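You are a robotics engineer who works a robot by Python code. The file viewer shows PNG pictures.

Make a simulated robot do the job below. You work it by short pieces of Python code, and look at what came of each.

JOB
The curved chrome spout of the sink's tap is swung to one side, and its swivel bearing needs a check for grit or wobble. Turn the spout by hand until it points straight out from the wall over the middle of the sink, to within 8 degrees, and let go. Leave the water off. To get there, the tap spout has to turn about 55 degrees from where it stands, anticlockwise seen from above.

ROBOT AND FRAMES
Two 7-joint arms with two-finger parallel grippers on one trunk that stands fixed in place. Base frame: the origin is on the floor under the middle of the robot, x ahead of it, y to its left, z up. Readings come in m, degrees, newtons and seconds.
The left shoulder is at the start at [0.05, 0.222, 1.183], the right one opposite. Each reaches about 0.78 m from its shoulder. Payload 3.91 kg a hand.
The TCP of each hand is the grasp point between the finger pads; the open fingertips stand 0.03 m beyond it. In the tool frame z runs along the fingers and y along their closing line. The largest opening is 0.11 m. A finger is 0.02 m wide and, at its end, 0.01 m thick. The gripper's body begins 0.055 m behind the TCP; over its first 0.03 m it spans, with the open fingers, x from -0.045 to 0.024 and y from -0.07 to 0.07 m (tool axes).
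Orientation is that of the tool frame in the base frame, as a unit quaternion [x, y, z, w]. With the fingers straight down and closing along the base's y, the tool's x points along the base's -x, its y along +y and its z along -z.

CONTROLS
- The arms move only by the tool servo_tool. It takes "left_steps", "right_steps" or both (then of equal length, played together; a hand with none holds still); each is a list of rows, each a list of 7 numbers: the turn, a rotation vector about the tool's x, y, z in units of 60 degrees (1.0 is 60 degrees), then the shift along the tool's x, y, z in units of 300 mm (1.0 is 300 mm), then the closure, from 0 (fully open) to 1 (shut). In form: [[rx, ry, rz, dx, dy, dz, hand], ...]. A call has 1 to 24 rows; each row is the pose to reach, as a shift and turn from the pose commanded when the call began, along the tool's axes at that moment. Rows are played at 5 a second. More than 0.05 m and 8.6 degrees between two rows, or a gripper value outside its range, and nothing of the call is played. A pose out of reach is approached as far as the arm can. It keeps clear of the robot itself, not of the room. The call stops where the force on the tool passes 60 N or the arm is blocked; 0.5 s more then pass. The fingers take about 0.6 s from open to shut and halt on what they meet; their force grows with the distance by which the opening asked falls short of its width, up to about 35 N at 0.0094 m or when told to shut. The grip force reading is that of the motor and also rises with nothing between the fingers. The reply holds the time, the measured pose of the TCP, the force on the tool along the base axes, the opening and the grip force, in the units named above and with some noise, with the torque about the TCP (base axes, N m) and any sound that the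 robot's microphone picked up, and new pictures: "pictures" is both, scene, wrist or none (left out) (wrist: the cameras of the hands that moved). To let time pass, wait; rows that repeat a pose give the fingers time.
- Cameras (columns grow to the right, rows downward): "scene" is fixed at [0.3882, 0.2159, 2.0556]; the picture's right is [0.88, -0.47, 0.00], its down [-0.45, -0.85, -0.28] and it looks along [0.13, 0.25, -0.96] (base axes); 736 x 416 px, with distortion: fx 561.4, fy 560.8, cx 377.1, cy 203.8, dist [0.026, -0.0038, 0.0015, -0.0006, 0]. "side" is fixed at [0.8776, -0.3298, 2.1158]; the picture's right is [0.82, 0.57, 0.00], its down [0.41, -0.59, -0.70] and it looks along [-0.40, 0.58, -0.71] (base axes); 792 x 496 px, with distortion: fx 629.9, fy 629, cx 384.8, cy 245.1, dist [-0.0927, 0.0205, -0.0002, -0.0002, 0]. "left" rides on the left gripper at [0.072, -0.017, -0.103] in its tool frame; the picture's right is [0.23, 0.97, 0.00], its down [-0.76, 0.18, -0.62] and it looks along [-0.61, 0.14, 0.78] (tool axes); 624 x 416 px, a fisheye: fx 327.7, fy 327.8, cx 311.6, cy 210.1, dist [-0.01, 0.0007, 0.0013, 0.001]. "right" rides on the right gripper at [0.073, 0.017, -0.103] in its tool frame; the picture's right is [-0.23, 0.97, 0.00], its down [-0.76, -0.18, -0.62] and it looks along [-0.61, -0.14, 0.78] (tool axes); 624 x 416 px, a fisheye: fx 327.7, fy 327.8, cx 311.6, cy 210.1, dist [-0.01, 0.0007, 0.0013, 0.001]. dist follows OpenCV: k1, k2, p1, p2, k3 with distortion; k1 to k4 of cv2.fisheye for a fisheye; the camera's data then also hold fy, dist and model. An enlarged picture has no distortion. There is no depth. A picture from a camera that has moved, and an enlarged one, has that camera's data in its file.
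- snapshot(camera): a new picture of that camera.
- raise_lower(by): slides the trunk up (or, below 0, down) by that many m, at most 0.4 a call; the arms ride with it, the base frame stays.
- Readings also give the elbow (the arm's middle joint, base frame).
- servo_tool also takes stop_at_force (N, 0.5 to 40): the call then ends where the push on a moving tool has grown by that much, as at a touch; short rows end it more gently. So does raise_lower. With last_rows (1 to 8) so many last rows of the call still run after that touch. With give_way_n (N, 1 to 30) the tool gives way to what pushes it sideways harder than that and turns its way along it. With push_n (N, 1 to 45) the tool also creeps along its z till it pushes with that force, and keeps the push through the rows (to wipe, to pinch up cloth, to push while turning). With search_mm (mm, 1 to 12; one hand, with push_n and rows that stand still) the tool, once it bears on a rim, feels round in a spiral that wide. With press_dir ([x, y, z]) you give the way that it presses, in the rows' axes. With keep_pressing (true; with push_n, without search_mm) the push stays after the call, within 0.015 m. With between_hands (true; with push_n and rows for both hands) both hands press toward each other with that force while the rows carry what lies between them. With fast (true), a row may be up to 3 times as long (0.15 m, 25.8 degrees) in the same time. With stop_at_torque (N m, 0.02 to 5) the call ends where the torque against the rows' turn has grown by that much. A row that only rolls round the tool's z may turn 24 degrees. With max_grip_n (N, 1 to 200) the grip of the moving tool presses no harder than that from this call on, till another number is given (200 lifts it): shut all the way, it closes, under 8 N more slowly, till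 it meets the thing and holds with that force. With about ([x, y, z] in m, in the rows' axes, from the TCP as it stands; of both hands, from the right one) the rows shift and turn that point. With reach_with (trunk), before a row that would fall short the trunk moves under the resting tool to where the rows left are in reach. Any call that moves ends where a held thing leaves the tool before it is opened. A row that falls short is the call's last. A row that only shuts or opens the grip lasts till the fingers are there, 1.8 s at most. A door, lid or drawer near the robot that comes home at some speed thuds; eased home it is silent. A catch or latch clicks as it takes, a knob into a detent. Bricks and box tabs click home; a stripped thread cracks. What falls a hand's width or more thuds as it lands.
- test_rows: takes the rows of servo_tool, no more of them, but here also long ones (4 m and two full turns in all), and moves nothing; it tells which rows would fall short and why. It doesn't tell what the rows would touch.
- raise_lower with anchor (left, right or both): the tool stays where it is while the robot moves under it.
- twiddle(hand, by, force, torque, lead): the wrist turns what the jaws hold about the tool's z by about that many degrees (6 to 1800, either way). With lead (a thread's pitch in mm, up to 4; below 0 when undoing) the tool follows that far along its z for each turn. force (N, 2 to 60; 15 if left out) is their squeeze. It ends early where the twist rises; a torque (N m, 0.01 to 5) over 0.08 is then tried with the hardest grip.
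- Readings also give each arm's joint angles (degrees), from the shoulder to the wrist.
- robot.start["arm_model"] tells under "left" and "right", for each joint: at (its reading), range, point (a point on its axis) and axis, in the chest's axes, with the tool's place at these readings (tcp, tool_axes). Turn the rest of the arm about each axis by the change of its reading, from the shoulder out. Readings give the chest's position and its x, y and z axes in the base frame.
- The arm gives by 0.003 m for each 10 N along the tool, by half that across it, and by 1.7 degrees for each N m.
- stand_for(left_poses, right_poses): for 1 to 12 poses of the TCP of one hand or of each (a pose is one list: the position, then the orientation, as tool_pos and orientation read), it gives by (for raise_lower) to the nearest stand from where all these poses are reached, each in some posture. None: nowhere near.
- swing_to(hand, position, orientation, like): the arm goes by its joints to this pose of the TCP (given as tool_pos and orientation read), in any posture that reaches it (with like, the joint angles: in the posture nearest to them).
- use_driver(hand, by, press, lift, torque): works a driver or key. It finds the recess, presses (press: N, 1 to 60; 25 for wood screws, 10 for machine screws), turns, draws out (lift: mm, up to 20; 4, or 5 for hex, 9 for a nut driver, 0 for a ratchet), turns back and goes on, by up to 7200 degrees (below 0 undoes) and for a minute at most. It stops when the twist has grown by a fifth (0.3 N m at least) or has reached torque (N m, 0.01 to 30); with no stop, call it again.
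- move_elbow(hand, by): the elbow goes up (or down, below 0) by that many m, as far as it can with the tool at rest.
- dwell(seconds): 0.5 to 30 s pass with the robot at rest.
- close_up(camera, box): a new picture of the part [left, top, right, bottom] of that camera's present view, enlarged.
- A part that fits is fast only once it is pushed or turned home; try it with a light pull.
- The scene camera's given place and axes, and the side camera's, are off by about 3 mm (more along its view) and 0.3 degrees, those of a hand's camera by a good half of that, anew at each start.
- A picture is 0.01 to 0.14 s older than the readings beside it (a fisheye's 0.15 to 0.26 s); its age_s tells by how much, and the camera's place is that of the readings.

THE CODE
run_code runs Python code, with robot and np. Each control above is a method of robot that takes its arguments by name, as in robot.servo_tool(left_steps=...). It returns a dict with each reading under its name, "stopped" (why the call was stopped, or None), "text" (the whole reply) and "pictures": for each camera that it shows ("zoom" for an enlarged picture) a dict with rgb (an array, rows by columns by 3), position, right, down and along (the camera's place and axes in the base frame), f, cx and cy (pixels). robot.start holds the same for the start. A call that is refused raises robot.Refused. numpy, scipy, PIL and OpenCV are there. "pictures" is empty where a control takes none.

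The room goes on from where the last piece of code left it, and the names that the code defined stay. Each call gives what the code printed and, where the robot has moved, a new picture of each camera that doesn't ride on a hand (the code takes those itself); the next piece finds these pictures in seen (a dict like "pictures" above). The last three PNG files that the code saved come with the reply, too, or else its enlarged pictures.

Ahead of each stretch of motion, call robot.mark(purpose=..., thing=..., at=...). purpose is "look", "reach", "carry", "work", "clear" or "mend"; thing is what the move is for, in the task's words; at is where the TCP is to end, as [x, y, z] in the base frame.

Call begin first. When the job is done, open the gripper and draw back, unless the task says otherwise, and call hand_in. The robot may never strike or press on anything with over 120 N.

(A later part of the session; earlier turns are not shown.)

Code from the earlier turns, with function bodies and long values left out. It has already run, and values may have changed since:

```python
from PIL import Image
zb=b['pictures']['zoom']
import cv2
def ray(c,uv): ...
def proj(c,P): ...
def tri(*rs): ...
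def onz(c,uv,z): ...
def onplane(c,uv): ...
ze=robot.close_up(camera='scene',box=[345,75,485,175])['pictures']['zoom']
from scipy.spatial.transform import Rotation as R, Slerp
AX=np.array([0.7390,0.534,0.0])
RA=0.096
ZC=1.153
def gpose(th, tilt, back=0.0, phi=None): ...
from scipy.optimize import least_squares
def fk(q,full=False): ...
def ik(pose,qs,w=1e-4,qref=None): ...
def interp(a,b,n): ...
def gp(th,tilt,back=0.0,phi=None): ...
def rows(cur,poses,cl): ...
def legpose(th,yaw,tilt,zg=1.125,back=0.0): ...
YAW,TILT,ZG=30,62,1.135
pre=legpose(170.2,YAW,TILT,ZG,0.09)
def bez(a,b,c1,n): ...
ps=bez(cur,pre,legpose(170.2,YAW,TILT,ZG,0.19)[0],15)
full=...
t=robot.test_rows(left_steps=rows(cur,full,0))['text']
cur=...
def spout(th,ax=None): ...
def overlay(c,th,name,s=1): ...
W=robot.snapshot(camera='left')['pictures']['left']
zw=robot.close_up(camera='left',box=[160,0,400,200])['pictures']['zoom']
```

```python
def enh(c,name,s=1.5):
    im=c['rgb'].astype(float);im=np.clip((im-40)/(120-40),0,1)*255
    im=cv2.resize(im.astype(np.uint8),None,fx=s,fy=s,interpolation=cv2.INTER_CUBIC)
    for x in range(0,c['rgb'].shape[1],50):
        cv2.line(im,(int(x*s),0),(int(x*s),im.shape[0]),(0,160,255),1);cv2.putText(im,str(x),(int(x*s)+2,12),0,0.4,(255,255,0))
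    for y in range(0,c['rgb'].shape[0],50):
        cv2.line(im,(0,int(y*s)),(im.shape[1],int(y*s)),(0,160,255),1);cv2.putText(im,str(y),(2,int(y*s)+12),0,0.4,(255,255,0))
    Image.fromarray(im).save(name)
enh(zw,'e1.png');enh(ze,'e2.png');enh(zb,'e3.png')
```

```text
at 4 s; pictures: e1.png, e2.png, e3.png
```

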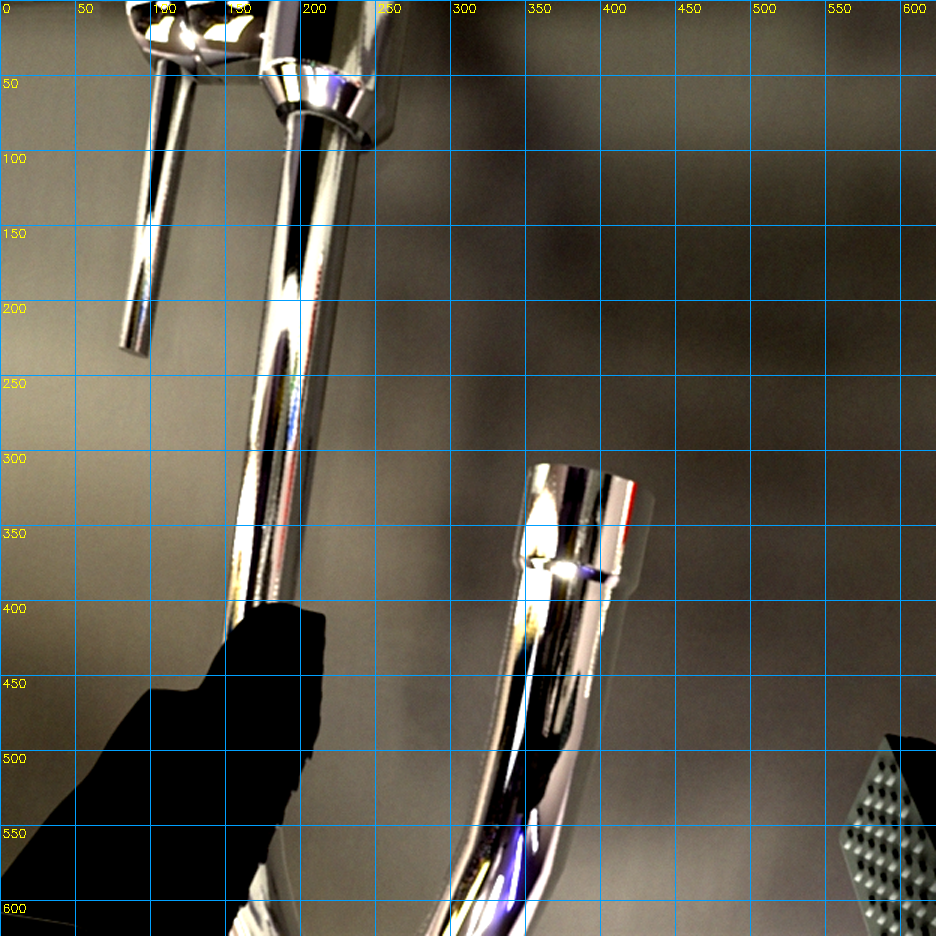

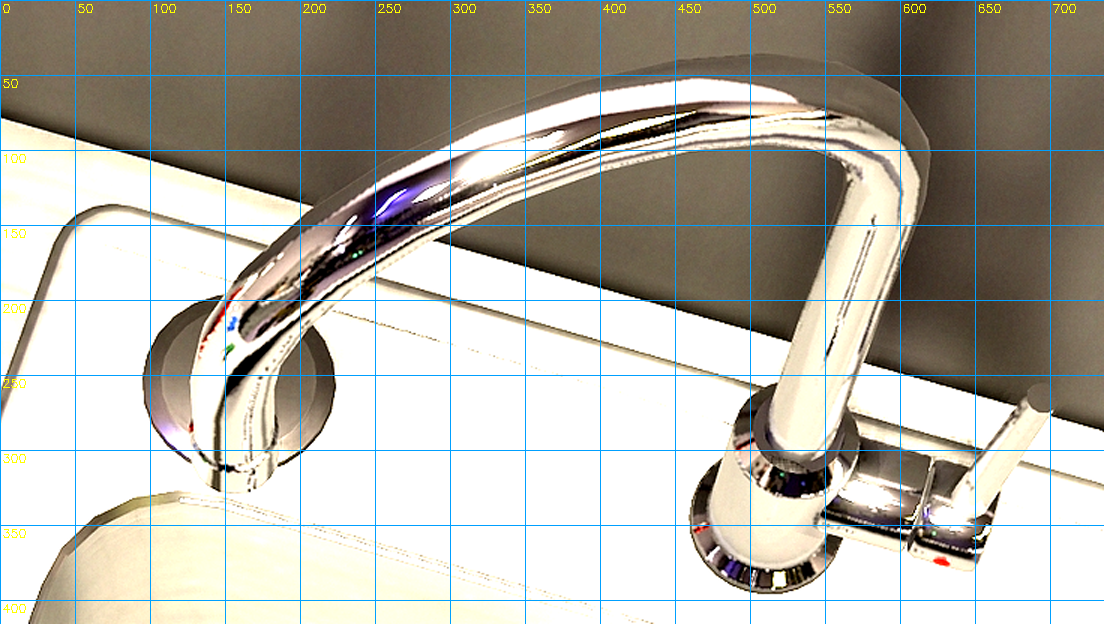

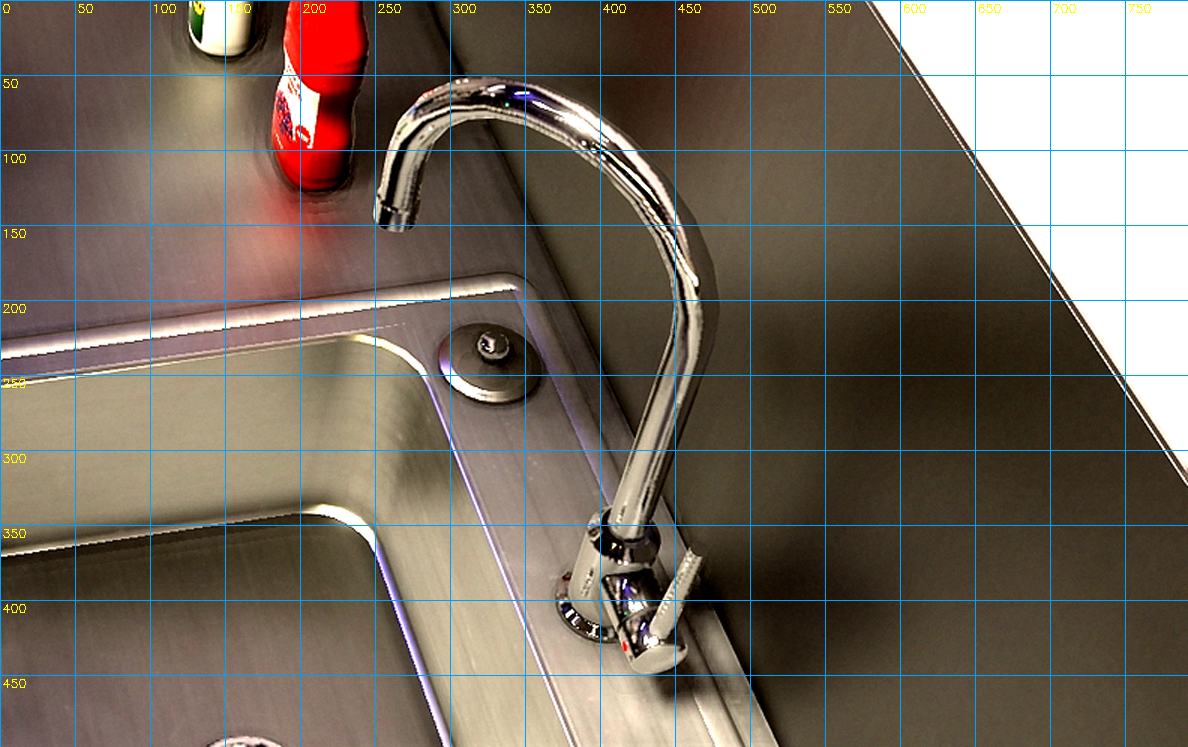

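```python
cams=[zw,ze,zb]
cl=[[(394,319),(385,382),(372,450),(362,500),(349,550),(215,87),(206,150),(200,200),(186,300),(178,360)],
    [(156,300),(156,255),(178,205),(250,147),(300,118),(400,81),(500,65),(560,72),(592,110),(577,175),(548,250),(534,288)],
    [(263,144),(268,110),(283,81),(320,63),(350,69),(400,98),(440,141),(463,200),(455,255),(438,300),(421,349)]]
ends=[(394,319),(156,301),(263,144)];cols=[(215,87),(534,288),(421,349)];lev=[(89,235),(693,265),(464,369)]
def model(x):
    ax=np.array([x[0],x[1],0]);t=np.radians(x[2]);ra,zc,zt,zk=x[3:7];u=np.array([np.cos(t),np.sin(t),0]);k=np.array([0,0,1.])
    P=[ax+k*z for z in np.linspace(zk-.02,zc,30)]+[ax+u*(ra-ra*np.cos(a))+k*(zc+ra*np.sin(a)) for a in np.linspace(0,np.pi,60)[1:]]+[ax+u*2*ra+k*z for z in np.linspace(zc,zt-.02,10)[1:]]
    return np.array(P),ax+u*2*ra+k*zt,ax+k*zk
def adj(c,e):
    c=dict(c);Rr=R.from_rotvec(e[3:]);c['position']=c['position']+e[:3]
    for k in('right','down','along'):c[k]=Rr.apply(c[k])
    return c
def sd(p,Q):
    a=Q[:-1];d=Q[1:]-a;t=np.clip(((p-a)*d).sum(1)/(d*d).sum(1),0,1);v=p-(a+t[:,None]*d);i=np.argmin((v*v).sum(1))
    return (d[i,0]*v[i,1]-d[i,1]*v[i,0])/np.linalg.norm(d[i])
sg=[np.r_[[.002]*3,[np.radians(.2)]*3],np.r_[[.003]*3,[np.radians(.3)]*3],np.r_[[.003]*3,[np.radians(.3)]*3]]
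def res(x):
    P,e,k=model(x);o=[]
    for i,c in enumerate(cams):
        er=x[10+6*i:16+6*i];c=adj(c,er);Q=proj(c,P);s=(2,2,1.2)[i]
        o+=[sd(np.array(p,float),Q)/s for p in cl[i]]
        o+=list((proj(c,e)[0]-ends[i])/s/1.5)+list((proj(c,k)[0]-cols[i])/s/1.5)+list((proj(c,x[7:10])[0]-lev[i])/s/1.5)
        o+=list(er/sg[i])
    return np.array(o)
x0=np.r_[.739,.534,170.2,.096,1.153,1.11,.98,.788,.487,1.045,np.zeros(18)]
f=least_squares(res,x0,x_scale=np.r_[.01,.01,1,[.01]*25])
print(f.x[:10],f.cost);print(f.x[10:].reshape(3,6));print(np.sqrt(np.diag(np.linalg.inv(f.jac.T@f.jac)))[:10]);print(model(f.x)[1])
print(np.round(f.fun,1))
```

```text
[  0.7446   0.529  169.7239   0.0963   1.1626   1.1144   0.9939   0.7896
   0.4819   1.0655] 16.27106598993105
[[-0.0012 -0.0002 -0.0002  0.0007  0.0011 -0.0029]
 [ 0.0015 -0.0015 -0.0004  0.002  -0.0075 -0.0004]
 [ 0.0013  0.002   0.0009  0.0009  0.0018 -0.0006]]
[0.0036 0.0023 0.2953 0.0004 0.0027 0.0024 0.0031 0.0037 0.0024 0.0029]
[0.5551 0.5634 1.1144]
[-1.1  0.3  0.2  0.1  0.3 -0.   0.1 -0.3 -0.2 -0.3  0.7  0.3 -0.1  0.5
 -0.5 -0.9 -0.6 -0.1 -0.1  0.2  0.3 -0.8  0.3 -0.7  0.1 -0.2  0.6  0.3
  0.2  0.2 -1.1  1.2  0.2 -0.   0.2  0.   0.4 -1.2  0.2  0.1  0.5 -0.5
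 -0.1  0.4 -1.4 -0.1 -0.5  0.7 -0.6  2.   0.5 -1.3 -1.3 -1.3  1.6  0.5
  0.4 -0.4  0.4 -0.9  1.7  0.6 -1.1  0.4  0.7  0.3  0.2  0.3 -0.1]
at 4 s; pictures: none, as the robot has not moved
```

```python
AX=np.array([f.x[0],f.x[1],0]);TH=f.x[2];RA=f.x[3];ZC=f.x[4];ZG=1.150
G=legpose(TH,YAW,TILT,ZG)
ps=bez(cur,G,legpose(TH,YAW,TILT,ZG,0.04)[0],5)
full=ps+[legpose(t,YAW,TILT,ZG) for t in np.linspace(TH,225,9)[1:]]+[legpose(225,YAW,TILT,ZG,0.1)]
t=robot.test_rows(left_steps=rows(cur,full,0.3))['text'];print(t)
if 'every row' in t:
    robot.mark(purpose='reach',thing='tap spout',at=[float(v) for v in G[0]])
    r=robot.servo_tool(left_steps=rows(cur,ps+[G],[0.3,0.3,0.35,0.4,0.45,1.0]),max_grip_n=20,pictures='wrist')
    cur=G;print(r['text'],G[0],G[1].as_quat())
    Image.fromarray(r['pictures']['left']['rgb']).save('w.png')
```

```text
every row is in reach
time: 7.0
left_tool_pos: [0.5571, 0.5635, 1.1505]
left_orientation: [-0.147, 0.845, 0.087, 0.507]
left_ft_force: [-0.2, -0.3, -0.1]
left_moment: [0.02, 0.03, 0.02]
left_width: 0.0225
left_finger_force: 17.4
left_joint angles: [40.3, 65.9, -9.4, 86.7, -133.8, 61.6, -159.8]
left_elbow: [0.1466, 0.4928, 1.1005]
right_tool_pos: [0.341, 0.0074, 1.3462]
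right_orientation: [0.0, 1.0, 0.001, 0.0]
right_ft_force: [-0.9, 0.3, 0.8]
right_moment: [-0.01, 0.03, -0.02]
right_width: 0.1101
right_finger_force: 0.2
right_joint angles: [136.9, 5.7, -83.9, 66.1, -47.9, 115.2, -107.1]
right_elbow: [0.2507, -0.2323, 1.4016]
left joints allow a turn about the tool's z of: [20.0, -360.0]
trunk travel left (down, up): [-0.425, 0.057]
chest position: [0.0002, 0.0004, 1.1808]
chest axes: [[1.0, 0.0, 0.0], [0.0, 1.0, 0.0], [0.0, 0.0, 1.0]] [0.5551 0.5634 1.15  ] [-0.1468  0.8445  0.0882  0.5074]
at 7 s; pictures: scene, side, w.png
```

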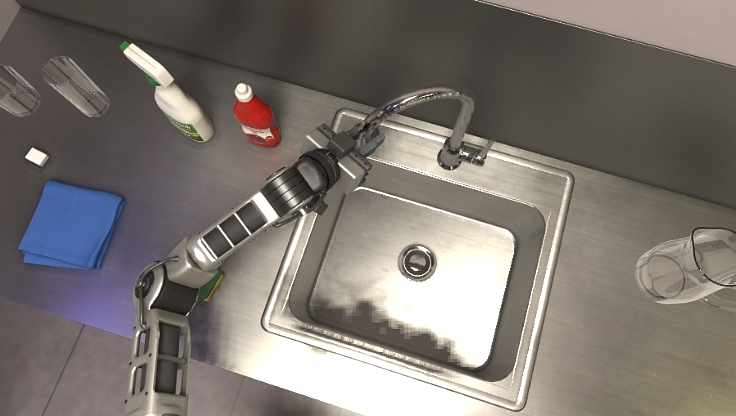

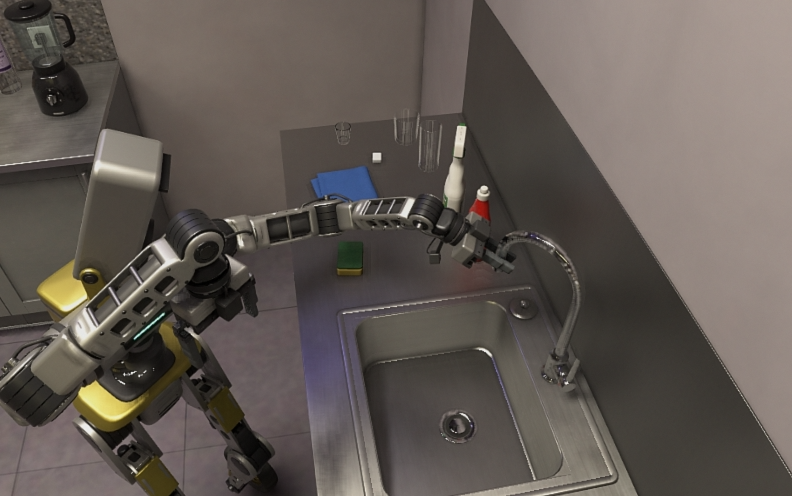

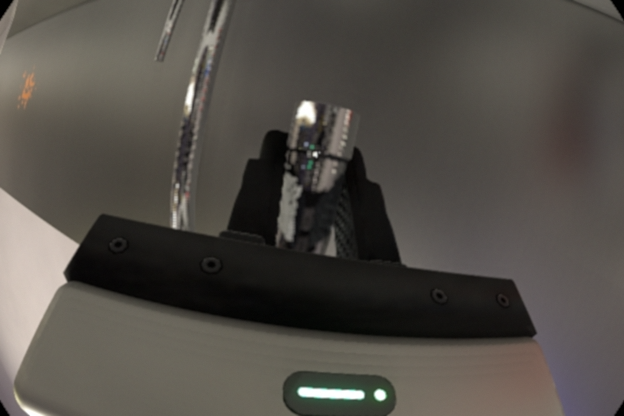

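```python
n=16;tt=np.arange(1,n+1)/n;e=0.6*tt+0.4*(3*tt**2-2*tt**3)
ps=[legpose(TH+(225-TH)*s,YAW,TILT,ZG) for s in e]
robot.mark(purpose='work',thing='tap spout',at=[float(v) for v in ps[-1][0]])
r=robot.servo_tool(left_steps=rows(cur,ps,1.0),stop_at_force=25,pictures='wrist')
print(r['text'],r['stopped'],ps[-1][0],ps[-1][1].as_quat())
if r['stopped'] is None: cur=ps[-1]
d=np.array(r['left_tool_pos'])-AX;print(np.degrees(np.arctan2(d[1],d[0]))%360,np.hypot(d[0],d[1]))
Image.fromarray(r['pictures']['left']['rgb']).save('w.png')
z1=robot.close_up(camera='scene',box=[340,70,560,290])['pictures']['zoom'];overlay(adj(z1,f.x[16:22]),225,'z1.png')
z2=robot.close_up(camera='side',box=[420,220,640,440])['pictures']['zoom'];overlay(adj(z2,f.x[22:28]),225,'z2.png')
```

```text
time: 14.8
left_tool_pos: [0.6094, 0.3947, 1.1505]
left_orientation: [-0.523, 0.679, 0.314, 0.407]
left_ft_force: [2.2, 3.2, 1.1]
left_moment: [-0.02, 0.04, -0.01]
left_width: 0.0225
left_finger_force: 17.7
left_joint angles: [87.5, 31.3, -73.7, 63.6, -163.2, 110.0, -93.8]
left_elbow: [0.3138, 0.3601, 1.1782]
right_tool_pos: [0.341, 0.0078, 1.3461]
right_orientation: [0.0, 1.0, 0.001, 0.001]
right_ft_force: [0.8, 0.0, 0.3]
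right_moment: [0.02, 0.01, 0.01]
right_width: 0.1101
right_finger_force: 0.1
right_joint angles: [136.6, 6.1, -83.9, 67.1, -48.1, 114.7, -106.7]
right_elbow: [0.2531, -0.2341, 1.406]
left joints allow a turn about the tool's z of: [90.0, -260.0]
trunk travel left (down, up): [-0.425, 0.057]
chest position: [-0.0005, 0.0005, 1.1863]
chest axes: [[1.0, 0.0, -0.0001], [0.0, 1.0, -0.0003], [0.0001, 0.0003, 1.0]] None [0.6084 0.3929 1.15  ] [-0.5218  0.68    0.3135  0.4086]
224.81642029427132 0.1905562850334206
at 15 s; pictures: scene, side, w.png, z1.png, z2.png
```

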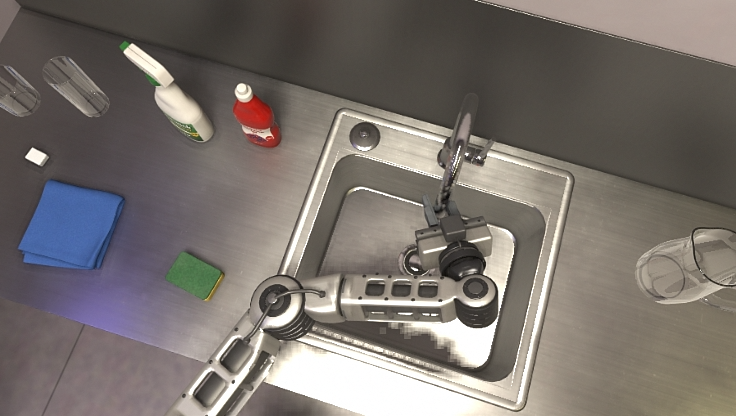

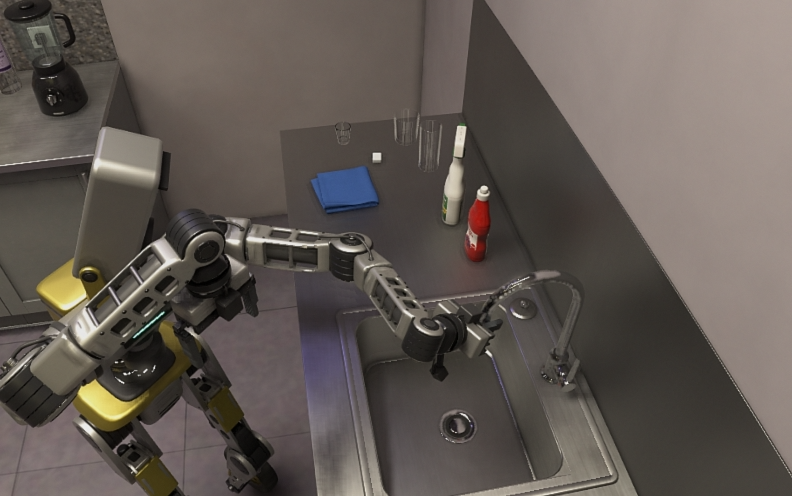

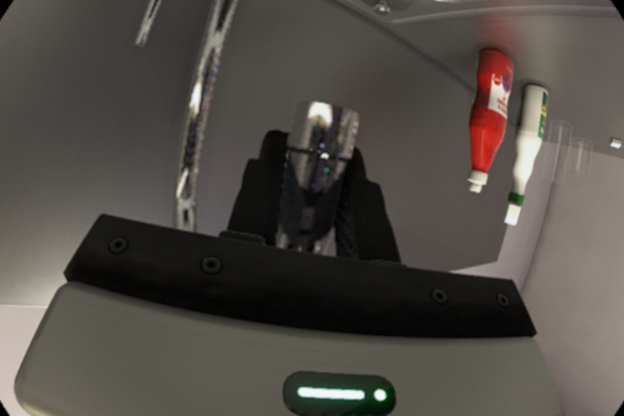

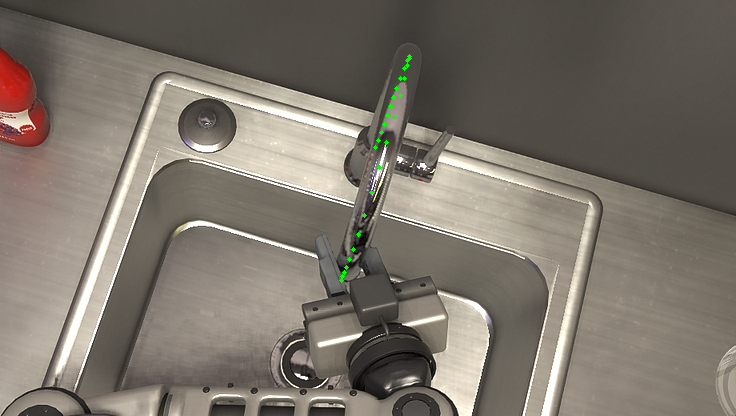

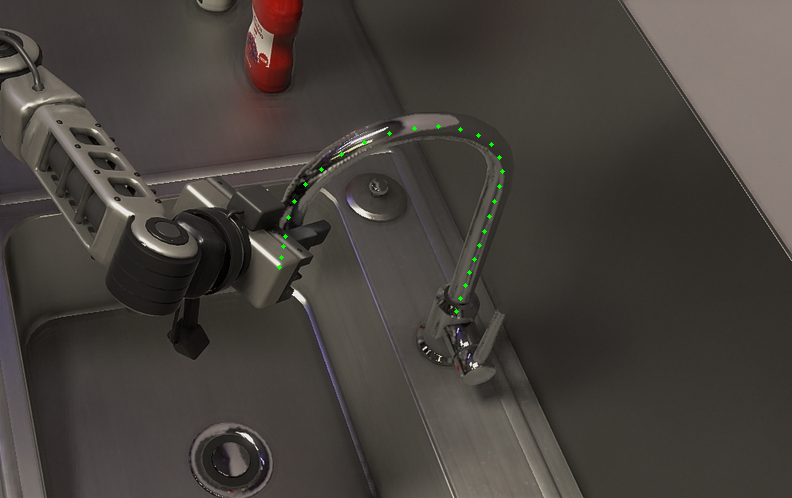

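```python
end=legpose(225,10,TILT,ZG,0.15)
ps=[cur]+bez(cur,end,legpose(225,YAW,TILT,ZG,0.08)[0],7)
clo=[0.3,0.15]+[0]*6
t=robot.test_rows(left_steps=rows(cur,ps,clo))['text'];print(t,end[0])
if 'every row' in t:
    robot.mark(purpose='clear',thing='tap spout',at=[float(v) for v in end[0]])
    r=robot.servo_tool(left_steps=rows(cur,ps,clo),pictures='wrist')
    cur=end;print(r['text'])
    overlay(r['pictures']['left'],225,'w.png')
    z1=robot.close_up(camera='scene',box=[340,70,560,290])['pictures']['zoom'];overlay(adj(z1,f.x[16:22]),225,'z1.png')
    z2=robot.close_up(camera='side',box=[420,220,640,440])['pictures']['zoom'];overlay(adj(z2,f.x[22:28]),225,'z2.png')
```

```text
every row is in reach [0.5325 0.2844 1.2204]
time: 17.8
left_tool_pos: [0.5332, 0.2857, 1.2199]
left_orientation: [-0.397, 0.76, 0.236, 0.457]
left_ft_force: [0.6, 0.3, 0.5]
left_moment: [-0.02, 0.0, 0.0]
left_width: 0.1102
left_finger_force: 0.1
left_joint angles: [112.9, 37.7, -96.9, 98.7, -132.2, 114.5, -81.3]
left_elbow: [0.2825, 0.3902, 1.2819]
right_tool_pos: [0.3409, 0.0073, 1.3461]
right_orientation: [0.0, 1.0, 0.001, 0.0]
right_ft_force: [0.4, 0.1, -0.2]
right_moment: [0.01, 0.0, -0.02]
right_width: 0.1101
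right_finger_force: 0.0
right_joint angles: [136.5, 6.2, -83.9, 67.4, -48.1, 114.5, -106.6]
right_elbow: [0.2537, -0.2328, 1.4049]
left joints allow a turn about the tool's z of: [100.0, -250.0]
trunk travel left (down, up): [-0.428, 0.054]
chest position: [0.0003, -0.0012, 1.1873]
chest axes: [[1.0, 0.0, 0.0], [0.0, 1.0, 0.0001], [0.0, -0.0001, 1.0]]
at 18 s; pictures: scene, side, w.png, z1.png, z2.png
```

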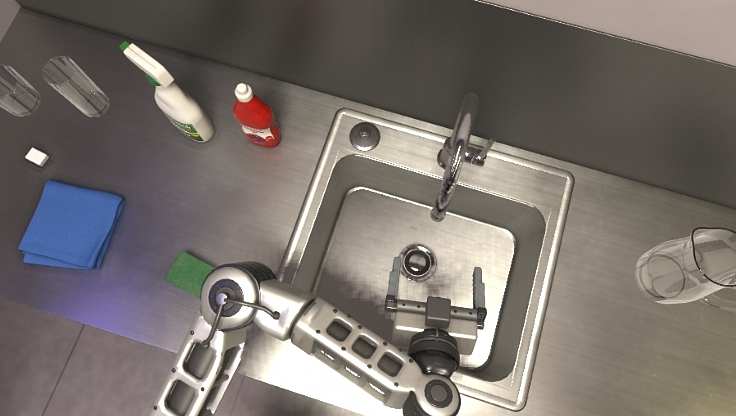

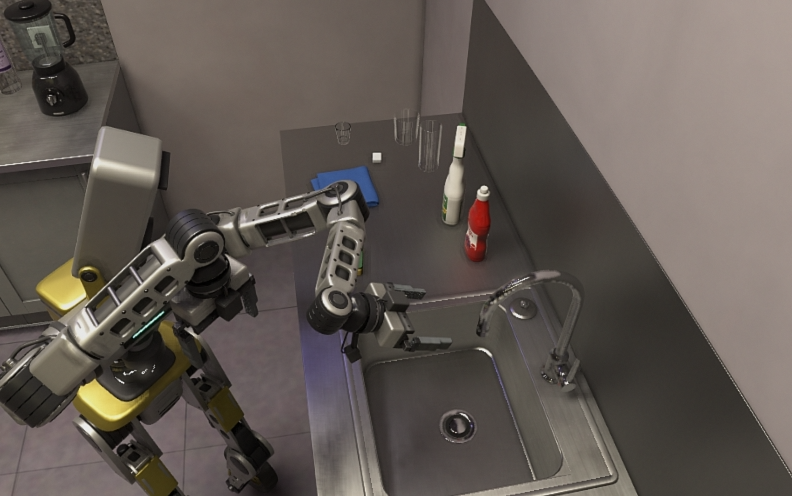

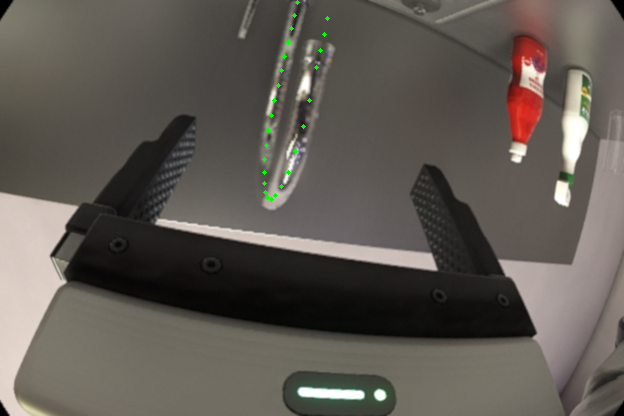

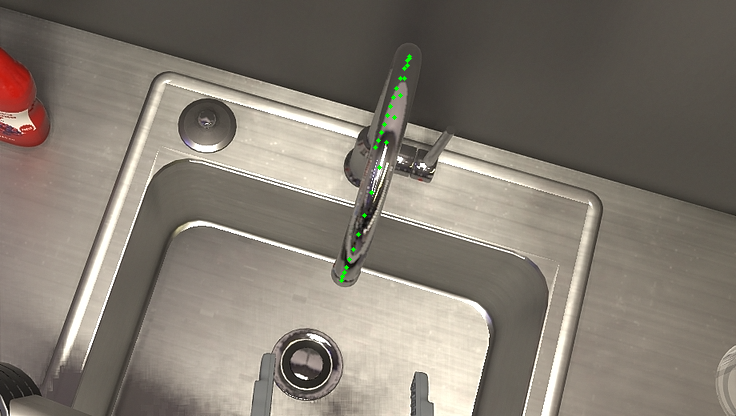

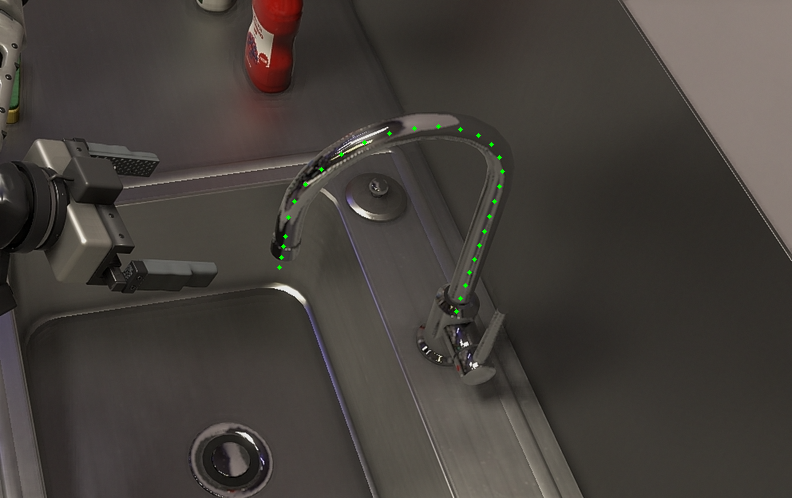

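Request:
hand_in()

```text
Handed in.
```

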